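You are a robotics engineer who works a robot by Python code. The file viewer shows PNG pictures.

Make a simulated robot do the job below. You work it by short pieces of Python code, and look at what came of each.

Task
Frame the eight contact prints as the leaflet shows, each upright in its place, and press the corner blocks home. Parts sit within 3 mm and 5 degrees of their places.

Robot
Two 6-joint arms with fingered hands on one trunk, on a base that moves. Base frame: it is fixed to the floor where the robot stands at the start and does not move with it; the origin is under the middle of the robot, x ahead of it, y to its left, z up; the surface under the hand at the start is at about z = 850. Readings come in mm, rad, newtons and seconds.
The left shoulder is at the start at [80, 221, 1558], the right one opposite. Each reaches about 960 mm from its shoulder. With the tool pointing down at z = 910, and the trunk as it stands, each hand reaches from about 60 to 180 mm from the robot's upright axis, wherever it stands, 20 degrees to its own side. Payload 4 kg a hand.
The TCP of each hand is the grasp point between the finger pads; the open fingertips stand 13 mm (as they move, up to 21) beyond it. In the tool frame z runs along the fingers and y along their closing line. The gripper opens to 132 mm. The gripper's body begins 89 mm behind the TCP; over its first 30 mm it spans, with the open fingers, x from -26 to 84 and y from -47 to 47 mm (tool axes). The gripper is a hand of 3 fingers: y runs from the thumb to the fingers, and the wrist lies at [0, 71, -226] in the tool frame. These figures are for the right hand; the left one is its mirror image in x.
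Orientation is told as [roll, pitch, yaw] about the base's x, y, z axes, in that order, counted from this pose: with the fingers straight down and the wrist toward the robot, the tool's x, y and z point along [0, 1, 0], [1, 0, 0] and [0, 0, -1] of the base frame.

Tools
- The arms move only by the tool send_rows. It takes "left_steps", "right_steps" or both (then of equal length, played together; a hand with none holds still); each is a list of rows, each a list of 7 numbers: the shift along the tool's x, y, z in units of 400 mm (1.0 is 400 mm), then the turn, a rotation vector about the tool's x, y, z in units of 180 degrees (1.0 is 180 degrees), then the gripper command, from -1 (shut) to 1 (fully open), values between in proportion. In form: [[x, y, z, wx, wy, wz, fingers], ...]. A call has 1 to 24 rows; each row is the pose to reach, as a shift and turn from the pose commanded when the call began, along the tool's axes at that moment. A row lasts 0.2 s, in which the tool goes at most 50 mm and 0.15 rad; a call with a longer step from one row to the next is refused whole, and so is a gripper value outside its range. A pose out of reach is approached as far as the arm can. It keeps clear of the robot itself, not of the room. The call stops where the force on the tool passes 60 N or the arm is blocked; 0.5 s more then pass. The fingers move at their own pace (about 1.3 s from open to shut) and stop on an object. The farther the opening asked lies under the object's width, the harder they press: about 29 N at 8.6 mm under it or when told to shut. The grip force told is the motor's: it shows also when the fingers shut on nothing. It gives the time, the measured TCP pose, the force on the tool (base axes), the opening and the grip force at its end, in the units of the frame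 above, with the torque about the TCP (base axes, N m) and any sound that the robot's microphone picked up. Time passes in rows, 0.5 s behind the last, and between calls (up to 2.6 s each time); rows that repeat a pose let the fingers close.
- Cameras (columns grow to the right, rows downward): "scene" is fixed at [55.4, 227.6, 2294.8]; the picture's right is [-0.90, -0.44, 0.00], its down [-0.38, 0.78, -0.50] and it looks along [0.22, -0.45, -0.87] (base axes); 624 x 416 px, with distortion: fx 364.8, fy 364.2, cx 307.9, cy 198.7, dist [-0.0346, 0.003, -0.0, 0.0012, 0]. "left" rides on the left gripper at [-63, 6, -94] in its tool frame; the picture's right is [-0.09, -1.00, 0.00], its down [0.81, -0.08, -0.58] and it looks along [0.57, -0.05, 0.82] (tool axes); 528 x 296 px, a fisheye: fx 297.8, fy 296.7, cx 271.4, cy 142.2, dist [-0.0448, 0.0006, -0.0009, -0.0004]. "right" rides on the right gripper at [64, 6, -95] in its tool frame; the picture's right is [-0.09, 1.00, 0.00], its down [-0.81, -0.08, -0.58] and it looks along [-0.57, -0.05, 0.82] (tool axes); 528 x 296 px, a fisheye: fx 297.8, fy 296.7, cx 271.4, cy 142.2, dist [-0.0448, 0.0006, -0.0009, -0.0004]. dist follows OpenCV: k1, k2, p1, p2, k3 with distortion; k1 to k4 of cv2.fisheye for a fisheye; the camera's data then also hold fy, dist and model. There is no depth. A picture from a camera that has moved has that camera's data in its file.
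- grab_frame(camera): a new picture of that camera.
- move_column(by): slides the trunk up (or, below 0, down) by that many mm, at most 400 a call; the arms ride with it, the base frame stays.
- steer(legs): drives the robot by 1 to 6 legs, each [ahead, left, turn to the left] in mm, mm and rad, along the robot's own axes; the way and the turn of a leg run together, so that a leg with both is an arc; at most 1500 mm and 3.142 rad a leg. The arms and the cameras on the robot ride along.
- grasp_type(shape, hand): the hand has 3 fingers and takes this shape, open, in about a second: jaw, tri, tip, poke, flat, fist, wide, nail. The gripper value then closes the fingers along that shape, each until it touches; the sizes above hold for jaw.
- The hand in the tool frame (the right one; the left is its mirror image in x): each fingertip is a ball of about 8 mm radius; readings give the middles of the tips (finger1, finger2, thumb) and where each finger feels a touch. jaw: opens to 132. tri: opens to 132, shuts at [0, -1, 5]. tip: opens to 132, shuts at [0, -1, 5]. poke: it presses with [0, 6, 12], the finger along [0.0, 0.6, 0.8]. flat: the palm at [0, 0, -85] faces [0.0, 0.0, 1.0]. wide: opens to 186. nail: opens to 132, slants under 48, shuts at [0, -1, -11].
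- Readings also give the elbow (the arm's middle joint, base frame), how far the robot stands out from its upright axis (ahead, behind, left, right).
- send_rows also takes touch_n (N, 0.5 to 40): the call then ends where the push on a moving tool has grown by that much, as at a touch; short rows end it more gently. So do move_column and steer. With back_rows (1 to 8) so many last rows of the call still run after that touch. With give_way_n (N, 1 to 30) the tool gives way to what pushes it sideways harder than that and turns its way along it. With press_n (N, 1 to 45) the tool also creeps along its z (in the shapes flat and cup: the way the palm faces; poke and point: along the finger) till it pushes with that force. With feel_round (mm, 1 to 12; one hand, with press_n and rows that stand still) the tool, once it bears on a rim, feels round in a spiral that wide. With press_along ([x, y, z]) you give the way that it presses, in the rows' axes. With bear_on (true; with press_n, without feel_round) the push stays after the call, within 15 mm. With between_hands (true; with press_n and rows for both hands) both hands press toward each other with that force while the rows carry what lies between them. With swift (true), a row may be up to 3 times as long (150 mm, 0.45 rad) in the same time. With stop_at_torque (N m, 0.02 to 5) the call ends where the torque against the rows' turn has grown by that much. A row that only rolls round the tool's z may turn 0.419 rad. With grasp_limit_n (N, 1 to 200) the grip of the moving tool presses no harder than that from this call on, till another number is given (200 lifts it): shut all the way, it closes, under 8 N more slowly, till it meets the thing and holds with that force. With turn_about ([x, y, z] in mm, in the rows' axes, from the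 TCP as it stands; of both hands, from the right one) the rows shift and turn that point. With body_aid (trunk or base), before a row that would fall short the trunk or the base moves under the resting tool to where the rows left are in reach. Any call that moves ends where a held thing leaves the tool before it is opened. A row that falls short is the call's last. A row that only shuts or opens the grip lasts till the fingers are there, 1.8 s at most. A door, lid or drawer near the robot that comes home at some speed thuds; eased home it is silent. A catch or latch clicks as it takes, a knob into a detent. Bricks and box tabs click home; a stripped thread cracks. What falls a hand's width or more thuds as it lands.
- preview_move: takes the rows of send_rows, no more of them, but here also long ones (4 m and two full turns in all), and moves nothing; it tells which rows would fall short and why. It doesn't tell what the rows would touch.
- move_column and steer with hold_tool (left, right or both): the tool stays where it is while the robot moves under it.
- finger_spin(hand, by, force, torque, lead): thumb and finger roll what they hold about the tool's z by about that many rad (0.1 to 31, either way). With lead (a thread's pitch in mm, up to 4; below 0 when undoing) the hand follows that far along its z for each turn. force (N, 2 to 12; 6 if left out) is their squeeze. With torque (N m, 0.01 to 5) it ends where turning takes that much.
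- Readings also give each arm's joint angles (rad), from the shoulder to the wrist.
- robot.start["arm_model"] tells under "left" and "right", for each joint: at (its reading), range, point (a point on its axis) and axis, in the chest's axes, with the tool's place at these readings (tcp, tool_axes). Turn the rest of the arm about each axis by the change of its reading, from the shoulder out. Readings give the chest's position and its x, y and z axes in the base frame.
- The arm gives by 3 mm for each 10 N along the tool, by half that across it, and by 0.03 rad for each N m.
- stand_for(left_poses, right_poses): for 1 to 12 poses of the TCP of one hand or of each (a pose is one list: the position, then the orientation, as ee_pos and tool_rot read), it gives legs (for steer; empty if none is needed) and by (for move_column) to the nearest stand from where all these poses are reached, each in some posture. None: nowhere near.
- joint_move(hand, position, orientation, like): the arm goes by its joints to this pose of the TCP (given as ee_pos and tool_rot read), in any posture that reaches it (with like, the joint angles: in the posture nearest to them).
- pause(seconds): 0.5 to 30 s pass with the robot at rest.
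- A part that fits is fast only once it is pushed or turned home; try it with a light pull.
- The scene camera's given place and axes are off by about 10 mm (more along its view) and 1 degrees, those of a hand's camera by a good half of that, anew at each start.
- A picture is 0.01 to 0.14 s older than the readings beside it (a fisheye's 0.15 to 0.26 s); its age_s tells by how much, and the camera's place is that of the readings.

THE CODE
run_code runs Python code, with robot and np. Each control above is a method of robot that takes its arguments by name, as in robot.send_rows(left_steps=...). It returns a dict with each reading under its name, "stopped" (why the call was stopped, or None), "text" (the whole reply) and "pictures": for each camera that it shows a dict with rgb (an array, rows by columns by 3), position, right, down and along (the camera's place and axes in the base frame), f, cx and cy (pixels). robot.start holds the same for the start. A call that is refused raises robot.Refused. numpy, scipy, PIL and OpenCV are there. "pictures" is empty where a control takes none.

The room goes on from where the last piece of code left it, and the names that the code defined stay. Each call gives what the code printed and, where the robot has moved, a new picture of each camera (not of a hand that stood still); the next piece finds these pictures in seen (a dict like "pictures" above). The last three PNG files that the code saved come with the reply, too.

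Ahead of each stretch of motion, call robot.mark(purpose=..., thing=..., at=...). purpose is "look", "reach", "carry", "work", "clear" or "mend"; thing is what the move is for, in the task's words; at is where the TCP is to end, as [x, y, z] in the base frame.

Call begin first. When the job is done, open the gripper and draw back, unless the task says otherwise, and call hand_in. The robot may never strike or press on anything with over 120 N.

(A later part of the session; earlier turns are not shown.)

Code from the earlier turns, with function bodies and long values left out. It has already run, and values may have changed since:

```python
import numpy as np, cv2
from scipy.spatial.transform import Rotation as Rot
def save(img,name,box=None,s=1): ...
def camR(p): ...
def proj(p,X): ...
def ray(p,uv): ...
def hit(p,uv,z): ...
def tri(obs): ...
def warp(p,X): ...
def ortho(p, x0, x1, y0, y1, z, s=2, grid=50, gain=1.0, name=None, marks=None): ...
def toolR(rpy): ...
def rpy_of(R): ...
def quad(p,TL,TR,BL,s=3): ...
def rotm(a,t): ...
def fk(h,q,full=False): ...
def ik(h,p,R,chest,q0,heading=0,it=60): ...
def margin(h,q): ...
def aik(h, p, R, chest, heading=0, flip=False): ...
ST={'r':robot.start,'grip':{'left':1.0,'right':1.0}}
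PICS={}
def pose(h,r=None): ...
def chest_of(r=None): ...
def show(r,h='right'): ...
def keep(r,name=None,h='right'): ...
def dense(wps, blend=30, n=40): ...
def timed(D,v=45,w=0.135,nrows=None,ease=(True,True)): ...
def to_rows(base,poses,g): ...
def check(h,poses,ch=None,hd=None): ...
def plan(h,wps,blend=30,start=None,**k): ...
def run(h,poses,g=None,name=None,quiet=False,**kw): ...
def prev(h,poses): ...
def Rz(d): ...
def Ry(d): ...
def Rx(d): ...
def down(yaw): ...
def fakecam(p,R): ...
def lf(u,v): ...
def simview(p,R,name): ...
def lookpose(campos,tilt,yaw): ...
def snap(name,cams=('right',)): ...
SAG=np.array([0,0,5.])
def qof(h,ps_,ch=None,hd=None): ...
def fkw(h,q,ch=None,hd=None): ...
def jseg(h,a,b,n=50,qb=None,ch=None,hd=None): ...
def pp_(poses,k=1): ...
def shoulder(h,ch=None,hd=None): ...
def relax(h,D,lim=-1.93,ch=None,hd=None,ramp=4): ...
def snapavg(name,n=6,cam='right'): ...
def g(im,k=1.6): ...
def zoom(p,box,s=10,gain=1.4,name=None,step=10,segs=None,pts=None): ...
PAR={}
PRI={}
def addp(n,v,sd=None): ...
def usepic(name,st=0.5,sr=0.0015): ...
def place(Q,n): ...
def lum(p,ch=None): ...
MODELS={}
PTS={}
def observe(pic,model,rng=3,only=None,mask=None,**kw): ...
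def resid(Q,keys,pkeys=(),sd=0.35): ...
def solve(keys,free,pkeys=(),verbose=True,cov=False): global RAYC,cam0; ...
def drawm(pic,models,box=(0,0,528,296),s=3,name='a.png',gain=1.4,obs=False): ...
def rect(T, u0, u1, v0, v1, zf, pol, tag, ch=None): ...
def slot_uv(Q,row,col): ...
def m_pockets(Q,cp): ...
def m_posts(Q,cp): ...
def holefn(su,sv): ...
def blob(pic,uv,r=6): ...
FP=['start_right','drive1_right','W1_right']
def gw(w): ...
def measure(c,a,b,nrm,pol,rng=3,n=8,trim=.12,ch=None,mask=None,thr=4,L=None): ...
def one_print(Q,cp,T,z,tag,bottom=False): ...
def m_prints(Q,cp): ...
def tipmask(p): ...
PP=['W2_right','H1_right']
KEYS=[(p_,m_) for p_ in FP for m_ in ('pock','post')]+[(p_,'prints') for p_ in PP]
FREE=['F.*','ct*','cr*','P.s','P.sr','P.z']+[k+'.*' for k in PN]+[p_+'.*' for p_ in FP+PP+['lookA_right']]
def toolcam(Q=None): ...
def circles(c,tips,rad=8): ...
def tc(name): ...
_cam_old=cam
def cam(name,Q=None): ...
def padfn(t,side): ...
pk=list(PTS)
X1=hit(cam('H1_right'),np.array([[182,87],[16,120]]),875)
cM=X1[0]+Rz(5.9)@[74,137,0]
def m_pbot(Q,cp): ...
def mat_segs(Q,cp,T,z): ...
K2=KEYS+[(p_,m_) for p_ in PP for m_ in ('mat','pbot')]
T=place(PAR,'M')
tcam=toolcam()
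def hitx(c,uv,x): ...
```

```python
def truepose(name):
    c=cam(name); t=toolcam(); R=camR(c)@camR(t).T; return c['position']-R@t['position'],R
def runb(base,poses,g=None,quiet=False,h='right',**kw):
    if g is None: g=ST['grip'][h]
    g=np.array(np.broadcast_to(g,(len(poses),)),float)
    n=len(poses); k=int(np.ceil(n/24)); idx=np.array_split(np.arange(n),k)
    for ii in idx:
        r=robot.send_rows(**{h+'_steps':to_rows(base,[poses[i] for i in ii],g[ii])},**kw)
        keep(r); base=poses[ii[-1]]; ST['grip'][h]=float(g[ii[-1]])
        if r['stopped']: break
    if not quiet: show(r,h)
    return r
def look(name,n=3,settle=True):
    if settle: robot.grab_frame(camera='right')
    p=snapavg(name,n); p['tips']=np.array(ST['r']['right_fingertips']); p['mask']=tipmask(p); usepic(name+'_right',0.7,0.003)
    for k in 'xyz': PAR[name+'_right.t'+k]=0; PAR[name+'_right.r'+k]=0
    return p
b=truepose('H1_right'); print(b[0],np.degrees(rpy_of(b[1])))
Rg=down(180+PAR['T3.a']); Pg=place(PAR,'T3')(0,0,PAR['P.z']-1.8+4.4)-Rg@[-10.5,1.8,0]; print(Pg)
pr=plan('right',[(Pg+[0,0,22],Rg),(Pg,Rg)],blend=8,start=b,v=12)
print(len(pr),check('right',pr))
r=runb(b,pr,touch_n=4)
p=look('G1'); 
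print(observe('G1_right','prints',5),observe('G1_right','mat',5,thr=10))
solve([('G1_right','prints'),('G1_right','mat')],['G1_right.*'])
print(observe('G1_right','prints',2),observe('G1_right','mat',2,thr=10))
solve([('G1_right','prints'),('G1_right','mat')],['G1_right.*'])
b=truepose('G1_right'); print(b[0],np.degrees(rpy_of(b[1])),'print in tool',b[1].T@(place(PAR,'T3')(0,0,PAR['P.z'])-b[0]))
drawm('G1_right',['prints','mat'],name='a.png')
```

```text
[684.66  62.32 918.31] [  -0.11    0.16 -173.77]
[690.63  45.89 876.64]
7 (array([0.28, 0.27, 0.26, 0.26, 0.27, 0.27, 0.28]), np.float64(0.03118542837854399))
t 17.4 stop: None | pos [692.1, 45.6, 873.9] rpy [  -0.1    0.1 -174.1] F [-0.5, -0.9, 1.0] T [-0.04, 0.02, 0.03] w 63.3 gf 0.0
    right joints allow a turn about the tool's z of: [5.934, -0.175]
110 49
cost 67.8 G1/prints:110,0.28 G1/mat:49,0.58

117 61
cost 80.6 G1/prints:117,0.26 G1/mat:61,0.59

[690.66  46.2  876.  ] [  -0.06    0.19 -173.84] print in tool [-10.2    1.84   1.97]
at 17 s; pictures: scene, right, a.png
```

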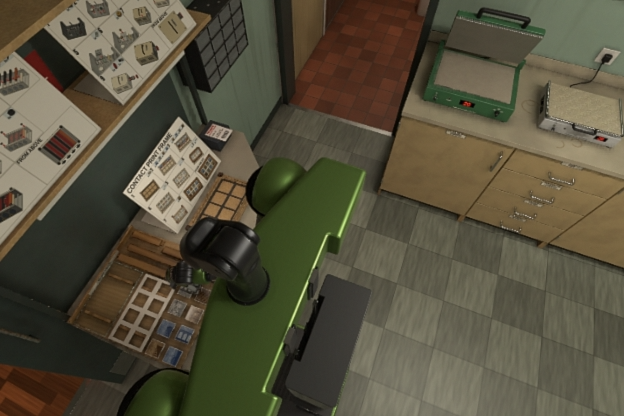

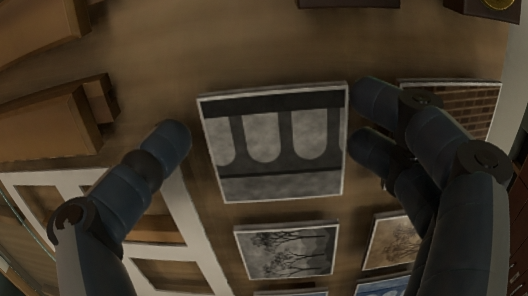

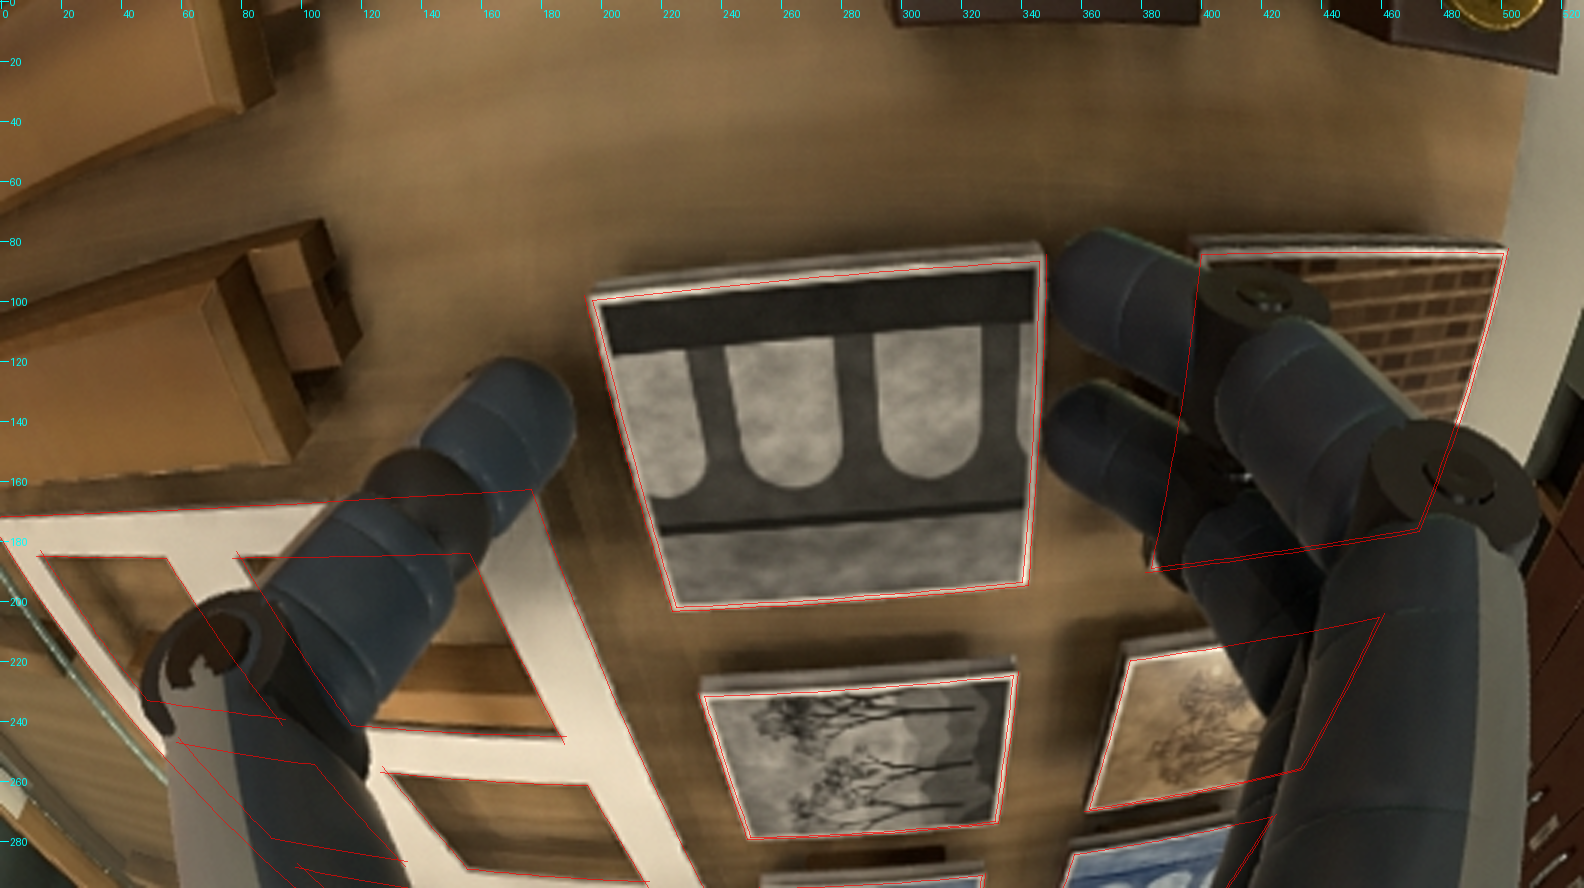

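```python
r=runb(b,[b],g=-1,grasp_limit_n=5); print(r['right_fingertips'])
p=look('G1c'); save(g(p['rgb'],1.6),'a.png',None,3)
```

```text
t 18.6 stop: None | pos [692.5, 45.7, 873.7] rpy [  -0.1    0.1 -174.1] F [-0.3, -0.1, -0.1] T [0.01, 0.02, -0.04] w 53.0 gf 5.7
    right_touch: [[11.7, 27.7, 4.8], [-12.0, 28.3, 4.6], [0.3, -27.7, 4.0]]
    right joints allow a turn about the tool's z of: [5.934, -0.175]
[[12.0, 33.9, 5.0], [-11.7, 33.9, 4.7], [-0.1, -35.6, 3.8]]
at 19 s; pictures: scene, right, a.png
```

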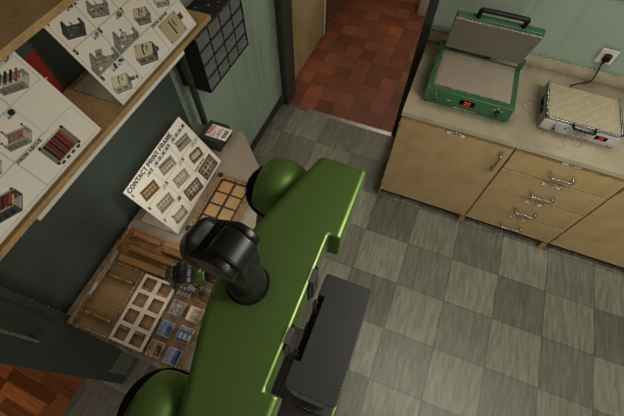

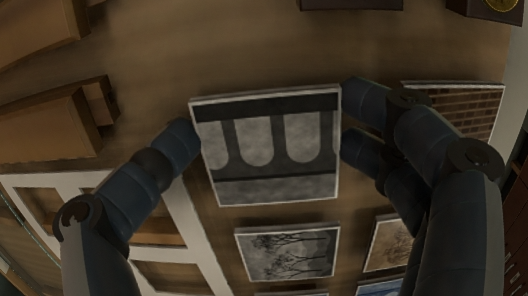

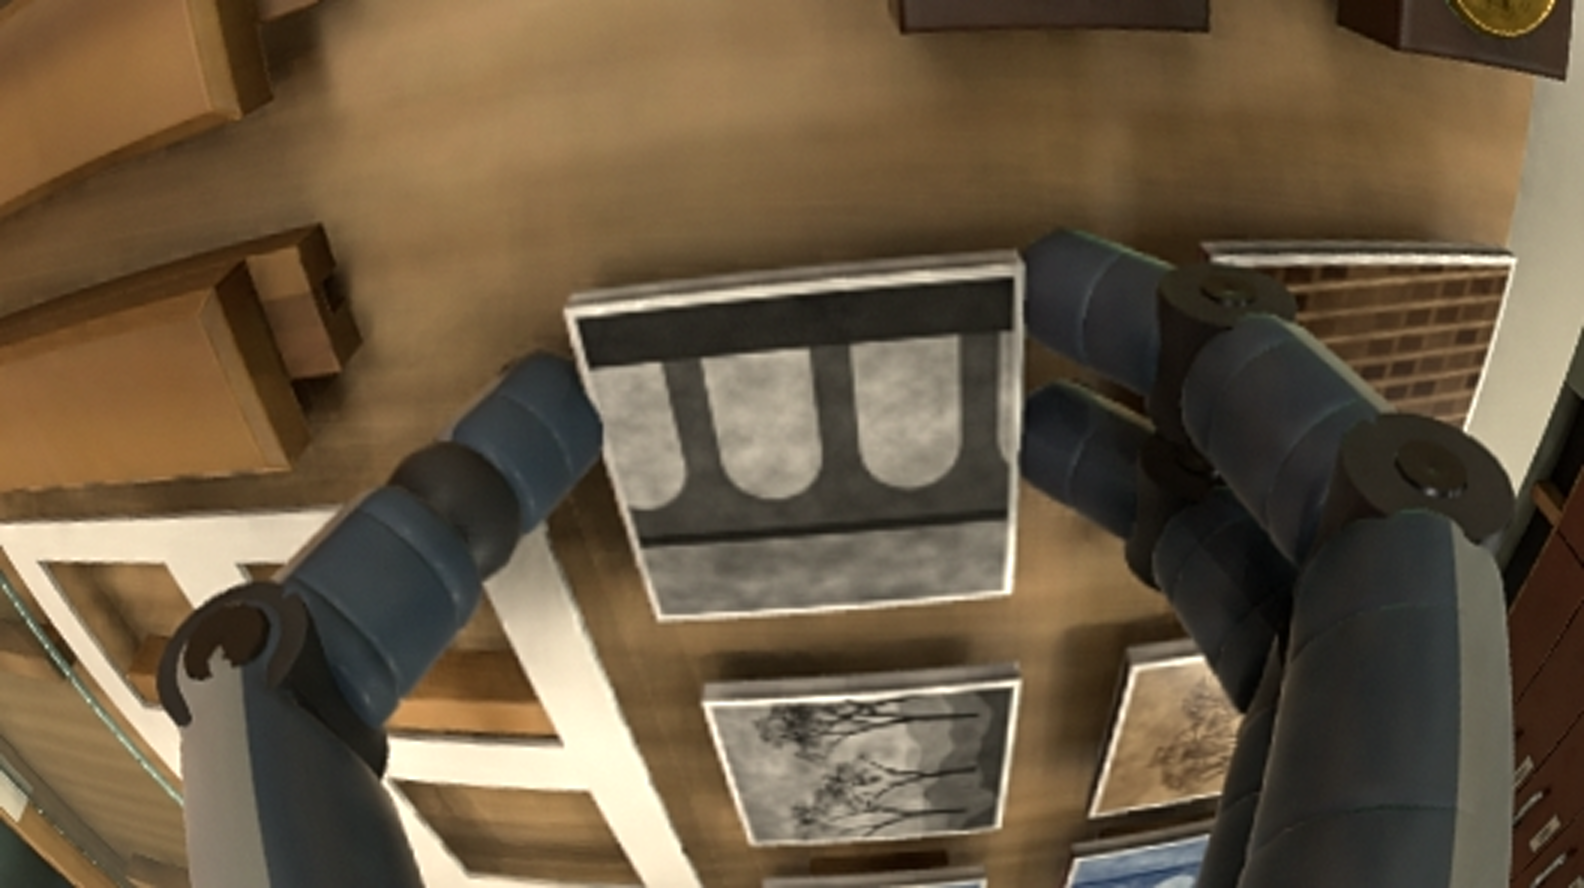

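```python
SLOT=dict(T1=(0,0),T2=(0,1),T3=(0,2),T4=(0,3),B1=(1,0),B2=(1,1),B3=(1,2),B4=(1,3))
def slotpos(k,z=None): return place(PAR,'F')(*slot_uv(PAR,*SLOT[k]),PAR['F.z'] if z is None else z)
def marg2(p,R,ch,hd):
    q=aik('right',np.array(p)+SAG,R,np.array(ch,float),hd)
    if q is None: return -1
    return min(margin('right',q),(q[2]-0.12))
ch0,hd0=chest_of()
def need(jobs):
    o=[]
    for k,a,b_ in jobs:
        if a is not None:
            for z in (877,905): o.append((k+'pick',np.array([PAR[k+'.x'],PAR[k+'.y'],z]),down(a+6)))
        for z in (880,905): o.append((k+'put',slotpos(k,z),down(b_+4.4)))
    return o
jobs=[('T3',None,90)]+[(k,90,90) for k in ('T1','T2','T4','B2','B4')]
N_=need(jobs); res=[]
for dx in (0,20):
  for dy in range(-40,201,40):
    for cz in range(1420,1581,20):
        ms=[marg2(p,R,[ch0[0]+dx,ch0[1]+dy,cz],hd0) for _,p,R in N_]; res.append((min(ms),dx,dy,cz,N_[int(np.argmin(ms))][0]))
for x in sorted(res,reverse=True)[:12]: print(x)
print([x for x in sorted(res,reverse=True) if x[1]==0 and x[2]==0][:4])
for cz in (1558,1520,1500,1480):
    print(cz,[(n,round(marg2(p,R,[ch0[0],ch0[1],cz],hd0),2)) for n,p,R in N_[::2]])
```

```text
(np.float64(-0.0024436913529930493), 20, 40, 1540, 'T4pick')
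(np.float64(-0.04130824932307231), 20, 0, 1520, 'T2pick')
(np.float64(-0.0597167921408448), 20, 40, 1520, 'T4pick')
(np.float64(-0.06319877449180034), 0, 0, 1500, 'T2pick')
(np.float64(-0.08339220100974654), 0, 40, 1500, 'T4pick')
(np.float64(-0.08957381840459311), 20, 0, 1500, 'T2pick')
(np.float64(-0.11004623739682273), 0, 0, 1480, 'T2pick')
(np.float64(-0.114076368595037), 20, 40, 1500, 'T4pick')
(np.float64(-0.12718164261708953), 20, 80, 1500, 'T4pick')
(np.float64(-0.13567009962198862), 0, 40, 1480, 'T4pick')
(np.float64(-0.13730487151604143), 20, 0, 1480, 'T4pick')
(np.float64(-0.1481380352132584), 0, 80, 1480, 'T4pick')
[(np.float64(-0.06319877449180034), 0, 0, 1500, 'T2pick'), (np.float64(-0.11004623739682273), 0, 0, 1480, 'T2pick'), (np.float64(-0.1577392342271855), 0, 0, 1460, 'T4pick'), (np.float64(-0.20828813150881853), 0, 0, 1440, 'T4pick')]
1558 [('T3put', np.float64(0.51)), ('T1pick', np.float64(0.34)), ('T1put', np.float64(0.74)), ('T2pick', np.float64(0.16)), ('T2put', np.float64(0.71)), ('T4pick', np.float64(0.28)), ('T4put', -1), ('B2pick', np.float64(0.28)), ('B2put', np.float64(0.79)), ('B4pick', -1), ('B4put', np.float64(0.74))]
1520 [('T3put', np.float64(0.76)), ('T1pick', np.float64(0.19)), ('T1put', np.float64(0.64)), ('T2pick', np.float64(0.05)), ('T2put', np.float64(0.74)), ('T4pick', np.float64(0.11)), ('T4put', np.float64(0.5)), ('B2pick', np.float64(0.17)), ('B2put', np.float64(0.7)), ('B4pick', -1), ('B4put', np.float64(0.91))]
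1500 [('T3put', np.float64(0.8)), ('T1pick', np.float64(0.12)), ('T1put', np.float64(0.59)), ('T2pick', np.float64(0.0)), ('T2put', np.float64(0.69)), ('T4pick', np.float64(0.04)), ('T4put', np.float64(0.63)), ('B2pick', np.float64(0.11)), ('B2put', np.float64(0.65)), ('B4pick', np.float64(0.28)), ('B4put', np.float64(0.85))]
1480 [('T3put', np.float64(0.74)), ('T1pick', np.float64(0.06)), ('T1put', np.float64(0.54)), ('T2pick', np.float64(-0.04)), ('T2put', np.float64(0.64)), ('T4pick', np.float64(-0.02)), ('T4put', np.float64(0.74)), ('B2pick', np.float64(0.06)), ('B2put', np.float64(0.6)), ('B4pick', np.float64(0.17)), ('B4put', np.float64(0.8))]
at 19 s; pictures: none, as the robot has not moved
```

```python
_cam1=_cam_old
def cam(name,Q=None):
    if name=='TOOL': return toolcam(Q)
    if name.endswith('_tool'):
        c=toolcam(Q); c['rgb']=PICS[name]['rgb']; return c
    return _cam_old(name,Q)
def heldT(Q,n='Hd'):
    # object frame (u,v,z up, origin at top centre) in tool coordinates
    Rm=Rot.from_euler('xyz',np.radians([Q[n+'.p'],Q[n+'.q'],Q[n+'.a']])).as_matrix()@np.diag([1,-1,-1.]); o=np.array([Q[n+'.x'],Q[n+'.y'],Q[n+'.z']])
    return o,Rm
def m_held(Q,cp):
    o_,Rm=heldT(Q); T=lambda u,v,z:o_+Rm@np.array([u,v,z]); S_={}; s=Q['P.s']; sr=Q['P.sr']
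    S_.update(rect(T,-sr,sr,-sr,sr,0,2,'r',(.3,.3,.4)))
    S_.update({k:v for k,v in rect(T,-s,s,-s,s,0,-1,'o',(0,0,1)).items() if k!='of'})
    return S_
MODELS['held']=m_held
def fit_held(name,init=None,rngs=(6,2.5,1.5),verbose=True):
    PICS[name+'_tool']=dict(PICS[name+'_right'])
    if init is not None:
        for k,v,sd in zip('xyzpqa',init,(10,5,3,4,4,4)): addp('Hd.'+k,v,sd)
    for rng in rngs:
        n=observe(name+'_tool','held',rng); solve([(name+'_tool','held')],['Hd.*'],verbose=verbose and rng==rngs[-1])
    return heldT(PAR)
fit_held('G1c',(-10.2,-0.8,2,0,0,0))
b=truepose('G1_right')
Rp=down(90+PAR['F.a']); Pp=slotpos('T3',0)-Rp@[PAR['Hd.x'],PAR['Hd.y'],0]; Pp[2]=892
pr=plan('right',[(b[0]+[0,0,52],b[1]),(Pp+[0,0,36],Rp),(Pp,Rp)],blend=28,start=b,v=40,w=0.13)
print(len(pr),check('right',pr)[0].min()); txt=prev('right',pr); print(txt)
if txt.startswith('every'):
    robot.mark(purpose='carry',thing='grey arches print',at=[Pp[0],Pp[1],879])
    r=runb(b,pr); ST['cmd']=(Pp,Rp)
    p=look('T3h'); save(g(p['rgb'],1.4),'a.png',None,3)
```

```text
cost 7.8 G1/held:31,0.30
Hd.x=-10.92(0.17) Hd.y=-1.06(0.10) Hd.z=0.75(0.24) Hd.p=-0.25(0.38) Hd.q=-0.03(0.24) Hd.a=-0.21(0.25)
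17 0.2441595569009749
every row is in reach
right fingertips at the last pose, as now bent (base frame): [[774.0, -331.0, 887.0], [798.0, -329.0, 887.0], [792.0, -399.0, 888.0]]
t 22.5 stop: None | pos [788.6, -364.8, 887.3] rpy [ 0.2 -0.1 94. ] F [0.7, 0.1, 0.0] T [-0.01, -0.02, 0.07] w 52.8 gf 4.7
    right_touch: [[11.7, 28.2, 5.6], [-11.8, 27.7, 5.4], [0.2, -27.3, 3.7]]
    right joints allow a turn about the tool's z of: [0.524, -0.873]
at 22 s; pictures: scene, right, a.png
```

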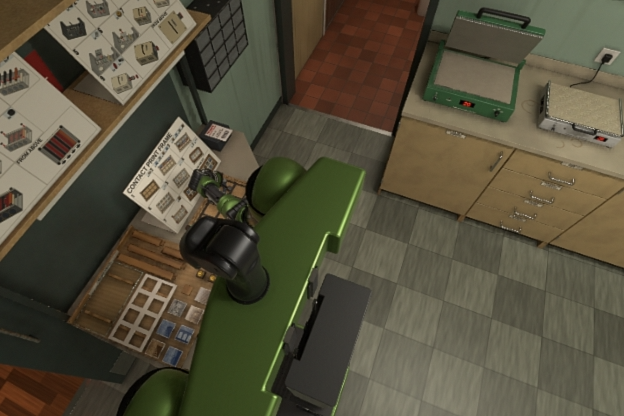

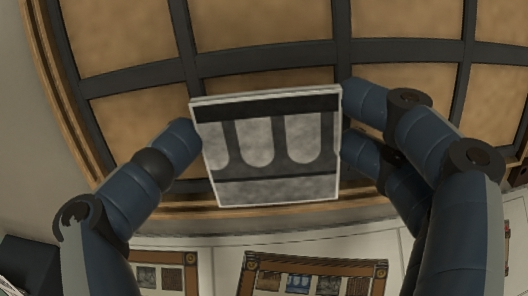

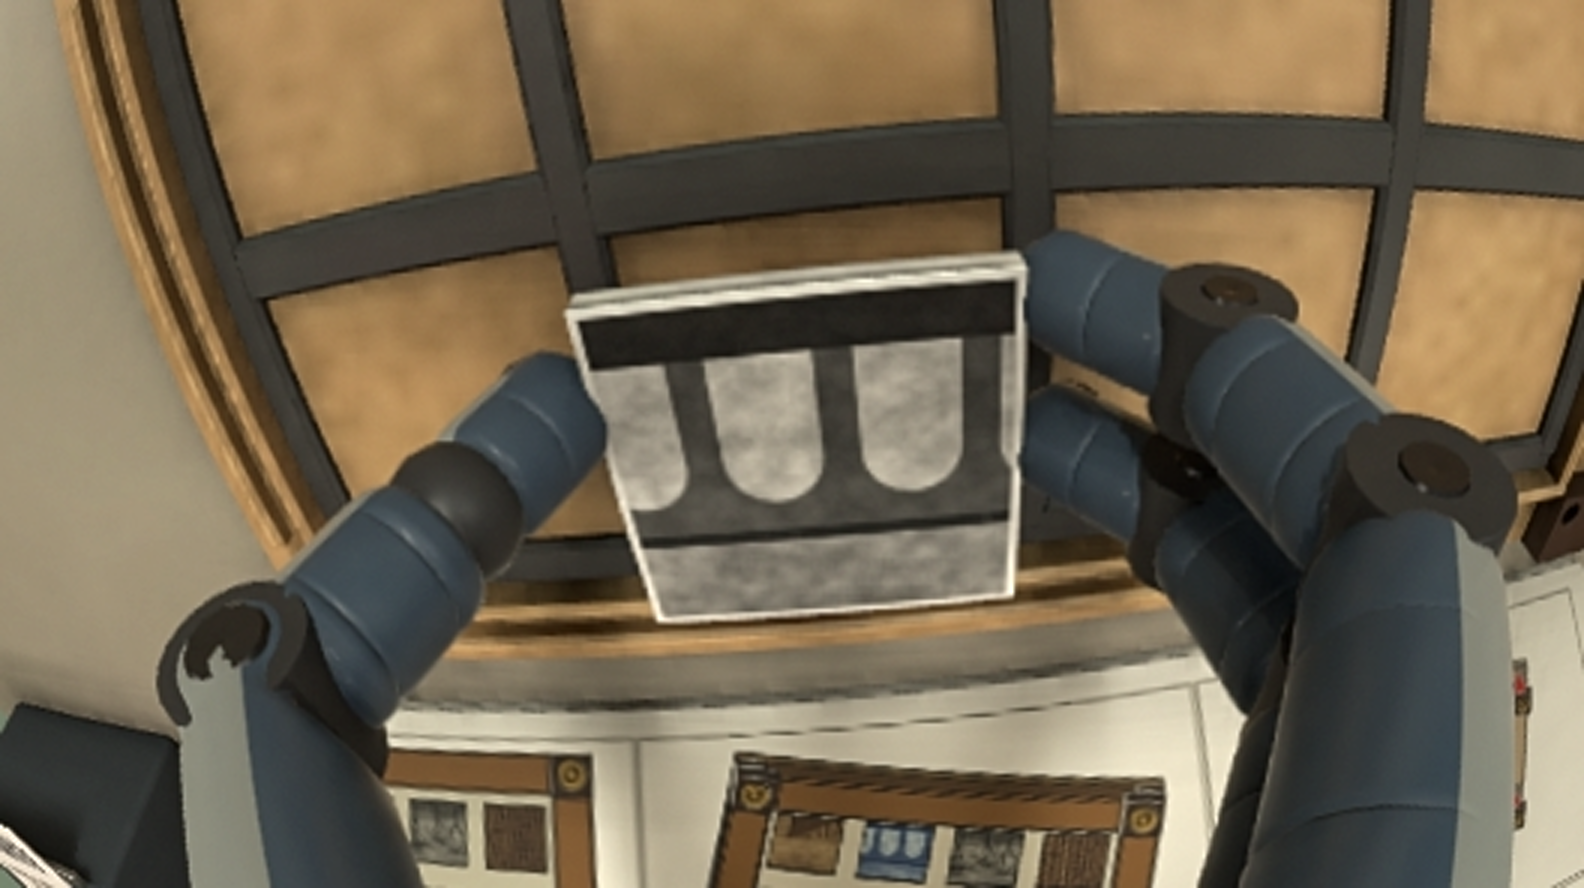

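```python
def heldmask(name,su,sv,t,grow=3):
    o_,Rm=heldT(PAR); c=toolcam(); pts=[]
    for z in (0,-t):
        for a,b_ in (((su,sv),(su,-sv)),((su,-sv),(-su,-sv)),((-su,-sv),(-su,sv)),((-su,sv),(su,sv))):
            for s in np.linspace(0,1,12): pts.append(proj(c,o_+Rm@np.array([a[0]+(b_[0]-a[0])*s,a[1]+(b_[1]-a[1])*s,z])))
    pts=np.array(pts); pts=pts[(pts>-5000).all(1)]
    m=np.zeros((296,528),np.uint8); cv2.fillConvexPoly(m,cv2.convexHull(pts.astype(np.int32)),1)
    return cv2.dilate(m,np.ones((2*grow+1,2*grow+1),np.uint8))>0
PLACED={}
def locate(name,models=('pock',),rngs=(7,3,1.5),only=None):
    pic=name+'_right'
    for rng in rngs:
        n=[observe(pic,m_,rng,only=only,thr=6) for m_ in models]
        solve([(pic,m_) for m_ in models],[pic+'.*'],verbose=rng==rngs[-1])
    b=truepose(pic); print('true',b[0],np.degrees(rpy_of(b[1])),'reading',PICS[pic]['tcp']); return b
def rel_to_frame(b):
    o_,Rm=heldT(PAR); X=b[0]+b[1]@o_; Rf=Rz(PAR['F.a']); 
    return Rf.T@(X-[PAR['F.x'],PAR['F.y'],PAR['F.z']]),Rf.T@b[1]@Rm
fit_held('T3h')
PICS['T3h_right']['mask']=tipmask(PICS['T3h_right'])|heldmask('T3h',28,28,4.5)
b=locate('T3h'); X,Rm=rel_to_frame(b); print('print centre rel. slot',X-np.r_[slot_uv(PAR,0,2),0],np.degrees(Rot.from_matrix(Rm).as_euler('xyz')))
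drawm('T3h_right',['pock'],name='a.png',obs=False)
pp=snapavg('T3h2',10)
save(g(pp['rgb'][::-1,::-1],1.8),'b.png',(135,0,410,45),5)
```

```text
cost 7.3 T3/held:31,0.27
Hd.x=-11.05(0.17) Hd.y=-0.84(0.10) Hd.z=0.37(0.24) Hd.p=-0.10(0.37) Hd.q=0.31(0.23) Hd.a=-0.31(0.25)
cost 29.0 T3h/pock:90,0.23

true [ 788.55 -364.14  891.71] [ 0.35 -0.13 93.98] reading [ 788.6 -364.8  887.3]
print centre rel. slot [-1.3  -1.24 26.3 ] [ -0.22  -0.67 179.86]
at 22 s; pictures: a.png, b.png
```

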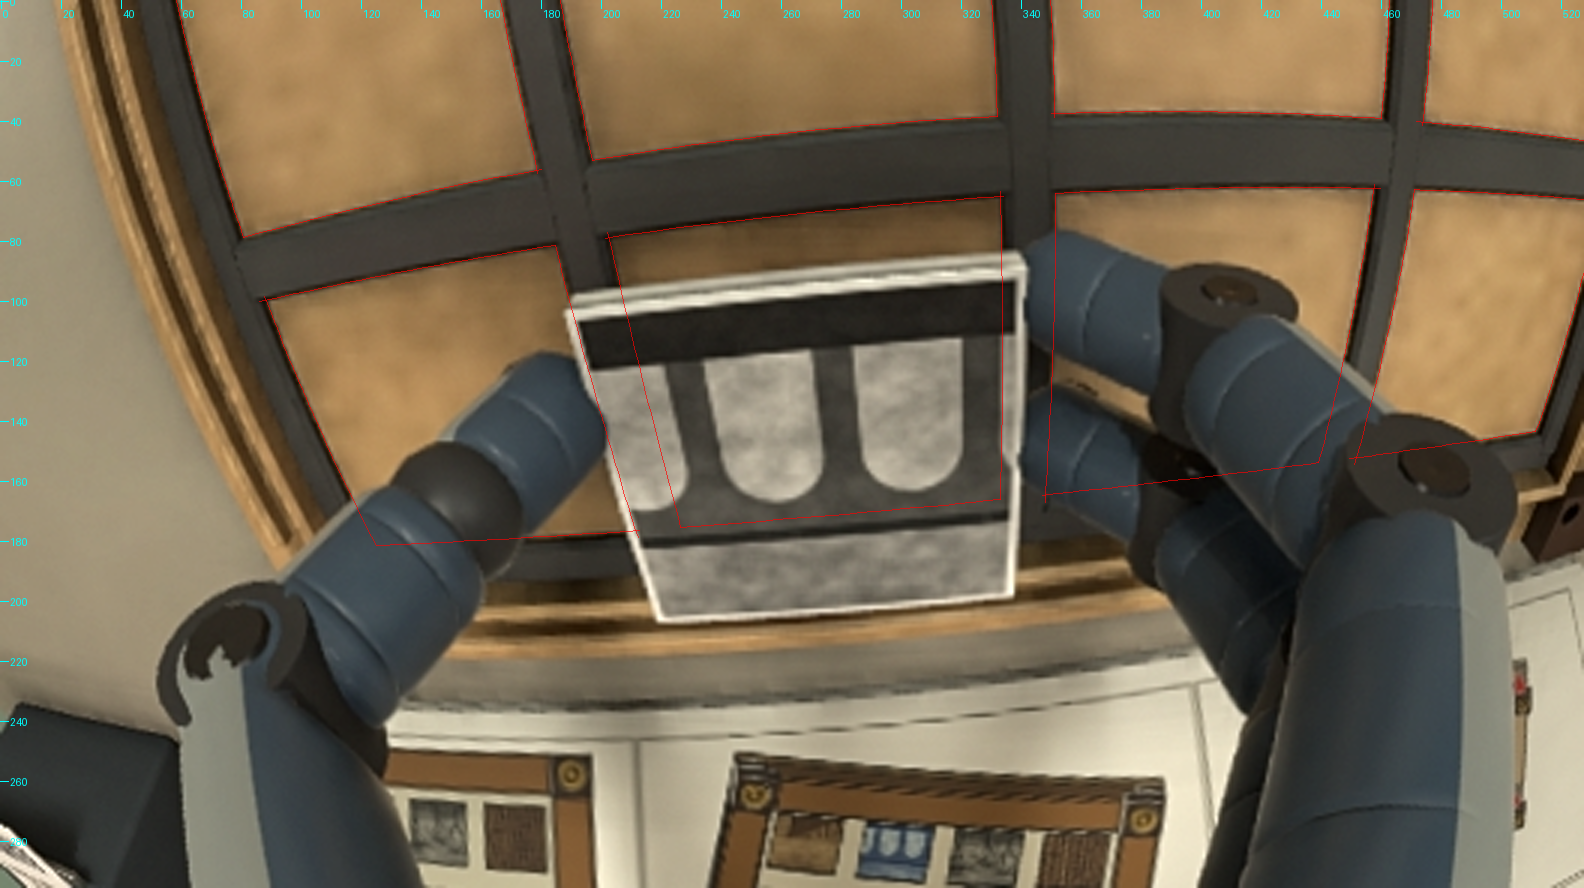

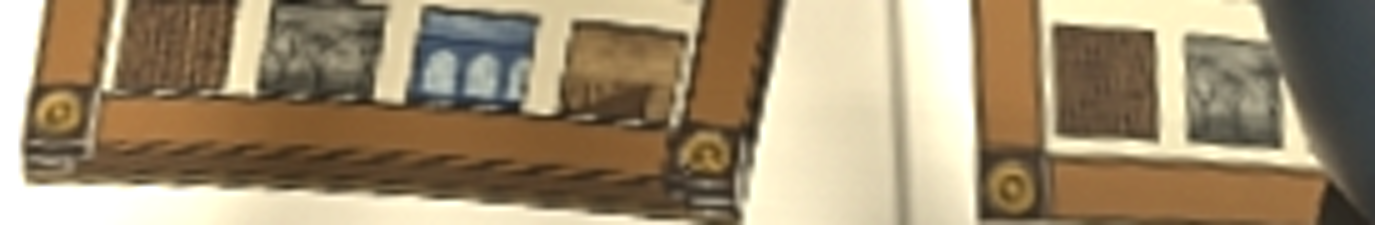

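```python
def target_for(b,uvz,yaw):
    # tool pose that puts the held thing's origin at frame coords uvz, level, at frame-relative yaw
    o_,Rm=heldT(PAR); Rf=Rz(PAR['F.a']); R=Rf@Rz(yaw)@Rm.T
    return Rf@np.array(uvz,float)+[PAR['F.x'],PAR['F.y'],PAR['F.z']]-R@o_,R
su=slot_uv(PAR,0,2)
pr=[target_for(b,[su[0],su[1],z],180) for z in (22,18,16.3,15.3,14.3,13.3,12.3,11.3)]
back=to_rows((np.zeros(3),np.eye(3)),[(np.array([0,0,-1.0]),np.eye(3))],-1)
r=runb(b,pr,touch_n=2); print(r['text'])
p=look('T3l'); fit_held('T3l'); p['mask']=tipmask(p)|heldmask('T3l',28,28,4.5)
b=locate('T3l'); X,Rm=rel_to_frame(b); print('print centre rel. slot',X-np.r_[su,0],np.degrees(Rot.from_matrix(Rm).as_euler('xyz')))
drawm('T3l_right',['pock'],name='a.png')
```

```text
t 24.1 stop: stopped in row 6 (right hand): the force on the tool changed by as much as was asked; the commanded pose now lies on the row's line, as far along as the tool got | pos [790.8, -363.0, 879.3] rpy [-0.5  0.3 93.9] F [-0.5, 0.5, 0.1] T [0.02, 0.0, 0.03] w 52.8 gf 4.9
    right_touch: [[12.7, 27.6, 4.7], [-12.4, 28.1, 5.7], [-0.4, -28.5, 3.9]]
    right joints allow a turn about the tool's z of: [0.349, -0.873]
    stopped in row 6 (right hand): the force on the tool changed by as much as was asked; the commanded pose now lies on the row's line, as far along as the tool got
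time: 24.1
left_ee_pos: [385.0, 822.4, 1054.3]
left_tool_rot: [-0.006, -0.746, 1.316]
left_contact_force: [-0.5, 0.7, 0.3]
left_wrist_torque: [-0.02, 0.0, -0.03]
left_gripper_width: 131.7
left_grip_force: 0.1
left_shape: jaw
left_fingertips: [[-12.3, 74.8, 4.9], [11.4, 73.4, 4.8], [0.0, -74.9, 3.8]]
left_joint angles: [1.265, 0.077, 0.0, 1.843, 0.007, -1.873, -0.012]
left_elbow: [274.9, 398.4, 1185.2]
right_ee_pos: [790.8, -363.0, 879.3]
right_tool_rot: [-0.008, 0.006, 1.639]
right_contact_force: [-0.5, 0.5, 0.1]
right_wrist_torque: [0.02, 0.0, 0.03]
right_gripper_width: 52.8
right_grip_force: 4.9
right_shape: jaw
right_fingertips: [[12.0, 33.9, 5.0], [-11.7, 33.9, 4.7], [-0.1, -35.6, 3.8]]
right_touch: [[12.7, 27.6, 4.7], [-12.4, 28.1, 5.7], [-0.4, -28.5, 3.9]]
right_joint angles: [0.422, 0.506, 0.0, 0.749, -0.74, -1.045, -1.681]
right_elbow: [488.2, -181.2, 1247.8]
right joints allow a turn about the tool's z of: [0.349, -0.873]
trunk travel left (down, up): [-811.0, 29.0]
robot x, y, heading: [195.3, 108.8, 0.059]
stands out: [611.0, 290.0, 771.0, 581.0]
chest position: [197.5, 110.3, 1557.7]
chest axes: [[0.9981, 0.0621, -0.0021], [-0.0621, 0.9981, -0.0001], [0.0021, 0.0002, 1.0]]
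stopped in row 6 (right hand): the force on the tool changed by as much as was asked; the commanded pose now lies on the row's line, as far along as the tool got
cost 7.4 T3/held:31,0.18
Hd.x=-10.92(0.17) Hd.y=-0.91(0.10) Hd.z=0.27(0.24) Hd.p=-0.28(0.37) Hd.q=0.45(0.23) Hd.a=-0.56(0.25)
cost 10.9 T3l/pock:84,0.16

true [ 789.29 -362.34  880.27] [-0.34  0.19 94.  ] reading [ 790.8 -363.   879.3]
print centre rel. slot [-0.55  0.43 15.09] [  -0.09   -0.11 -179.88]
at 24 s; pictures: scene, right, a.png
```

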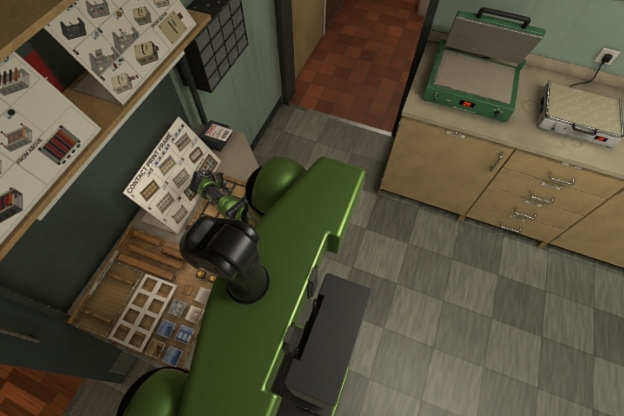

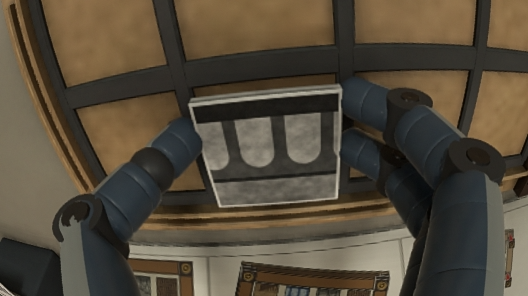

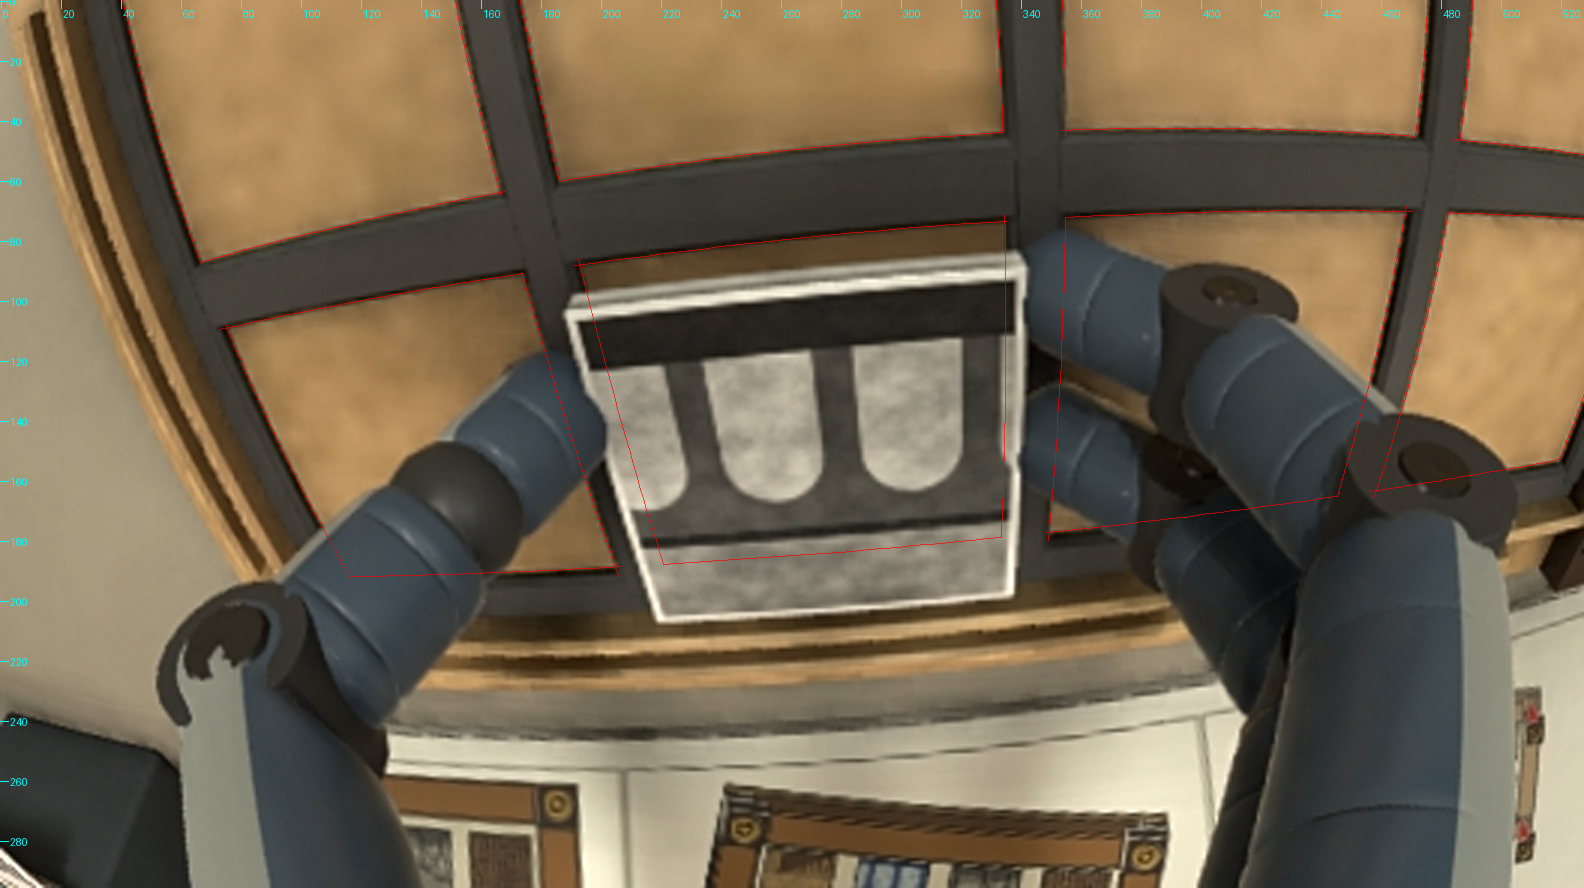

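```python
t=target_for(b,[su[0],su[1],14.7],180); t=(t[0],b[1])
r=runb(b,[t,t,t,t],g=[-1,-1,-1,gw(63)]); print(r['right_fingertips'])
p=look('T3r'); ST['cmd']=t
def m_placed(Q,cp):
    o={}
    for k in PLACED:
        u,v=slot_uv(Q,*SLOT[k]); TF=place(Q,'F'); Rk=Rz(Q[k+'p.a'])
        T=lambda a,b_,z,Rk=Rk,k=k,u=u,v=v: TF(*(np.array([u+Q[k+'p.u'],v+Q[k+'p.v'],0])+Rk@np.array([a,b_,z+a*Q[k+'p.tu']/28+b_*Q[k+'p.tv']/28])))
        sr=Q['P.sr']; o.update(rect(T,-sr,sr,-sr,sr,Q['F.z']+Q[k+'p.z'],2,k+'r',(.3,.3,.4)))
    return o
MODELS['placed']=m_placed
def addplaced(k):
    PLACED[k]=1
    for n,v,sd in (('u',0,5),('v',0,5),('a',0,5),('z',4.5,2),('tu',0,2),('tv',0,2)): addp(k+'p.'+n,v,sd)
addplaced('T3')
save(g(p['rgb'],1.5),'a.png',(120,40,420,240),5)
```

```text
t 25.7 stop: None | pos [791.0, -363.8, 877.6] rpy [-0.5  0.3 93.9] F [0.1, 0.5, -1.0] T [0.02, 0.0, 0.0] w 62.0 gf 0.1
    right joints allow a turn about the tool's z of: [0.349, -0.873]
[[12.4, 40.1, 4.6], [-11.9, 39.7, 5.2], [-0.1, -39.8, 4.1]]
at 26 s; pictures: scene, right, a.png
```

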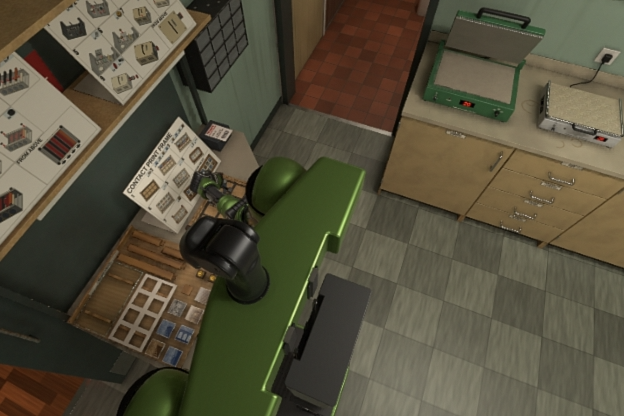

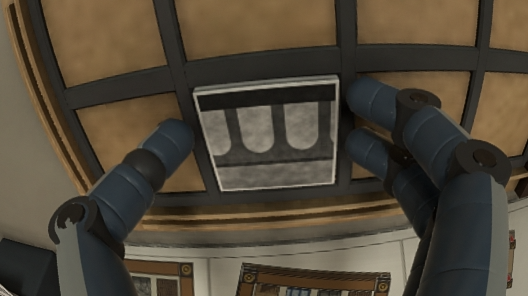

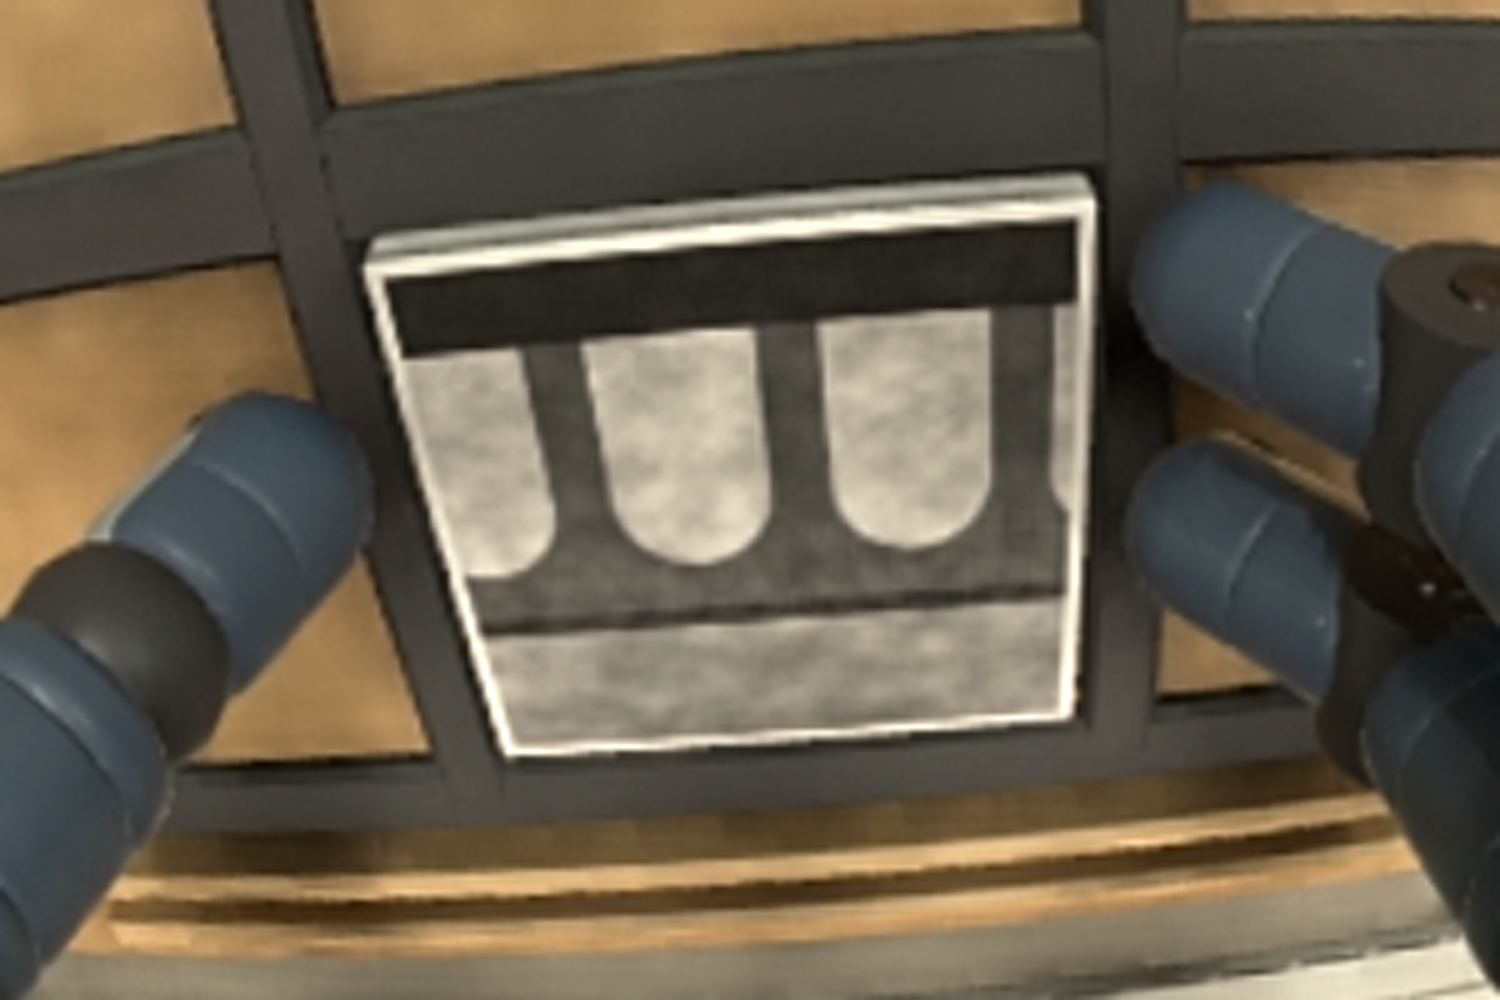

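```python
def slotmask(name,keys,h=7):
    c=cam(name+'_right'); m=np.zeros((296,528),np.uint8); T=place(PAR,'F')
    for k in keys:
        u,v=slot_uv(PAR,*SLOT[k]); pts=[]
        for z in (0,h):
            for s in np.linspace(-30,30,9):
                for a,b_ in ((s,30),(s,-30),(30,s),(-30,s)): pts.append(proj(c,T(u+a,v+b_,PAR['F.z']+z)))
        pts=np.array(pts); pts=pts[(pts>-5000).all(1)]
        if len(pts)>3: cv2.fillConvexPoly(m,cv2.convexHull(pts.astype(np.int32)),1)
    return cv2.dilate(m,np.ones((5,5),np.uint8))>0
def notplaced(k): return not any(k.startswith('p%d%d'%SLOT[s]) for s in PLACED)
def check_placed(name,k):
    pic=name+'_right'; p=PICS[pic]; tm=tipmask(p)
    for rng in (7,3,1.5):
        observe(pic,'pock',rng,only=notplaced,mask=tm|slotmask(name,PLACED),thr=6)
        observe(pic,'placed',rng,only=lambda s: not s.startswith(k),mask=tm,thr=6)
        solve([(pic,'pock'),(pic,'placed')],[pic+'.*'],verbose=False)
    for rng in (5,2.5,1.5):
        observe(pic,'placed',rng,mask=tm,thr=6)
        solve([(pic,'pock'),(pic,'placed')],[pic+'.*',k+'p.*'],verbose=rng==1.5)
    b=truepose(pic); print('true',b[0],np.degrees(rpy_of(b[1]))); return b
b=check_placed('T3r','T3')
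drawm('T3r_right',['pock','placed'],(120,40,420,240),5,name='a.png')
```

```text
cost 14.2 T3r/pock:78,0.15 T3r/placed:24,0.19
T3p.u=-1.45(0.13) T3p.v=0.06(0.09) T3p.a=-0.88(0.20) T3p.z=5.94(0.20) T3p.tu=-1.57(0.11) T3p.tv=-0.13(0.22)
true [ 789.45 -362.9   879.19] [-0.35  0.23 94.02]
at 26 s; pictures: a.png
```

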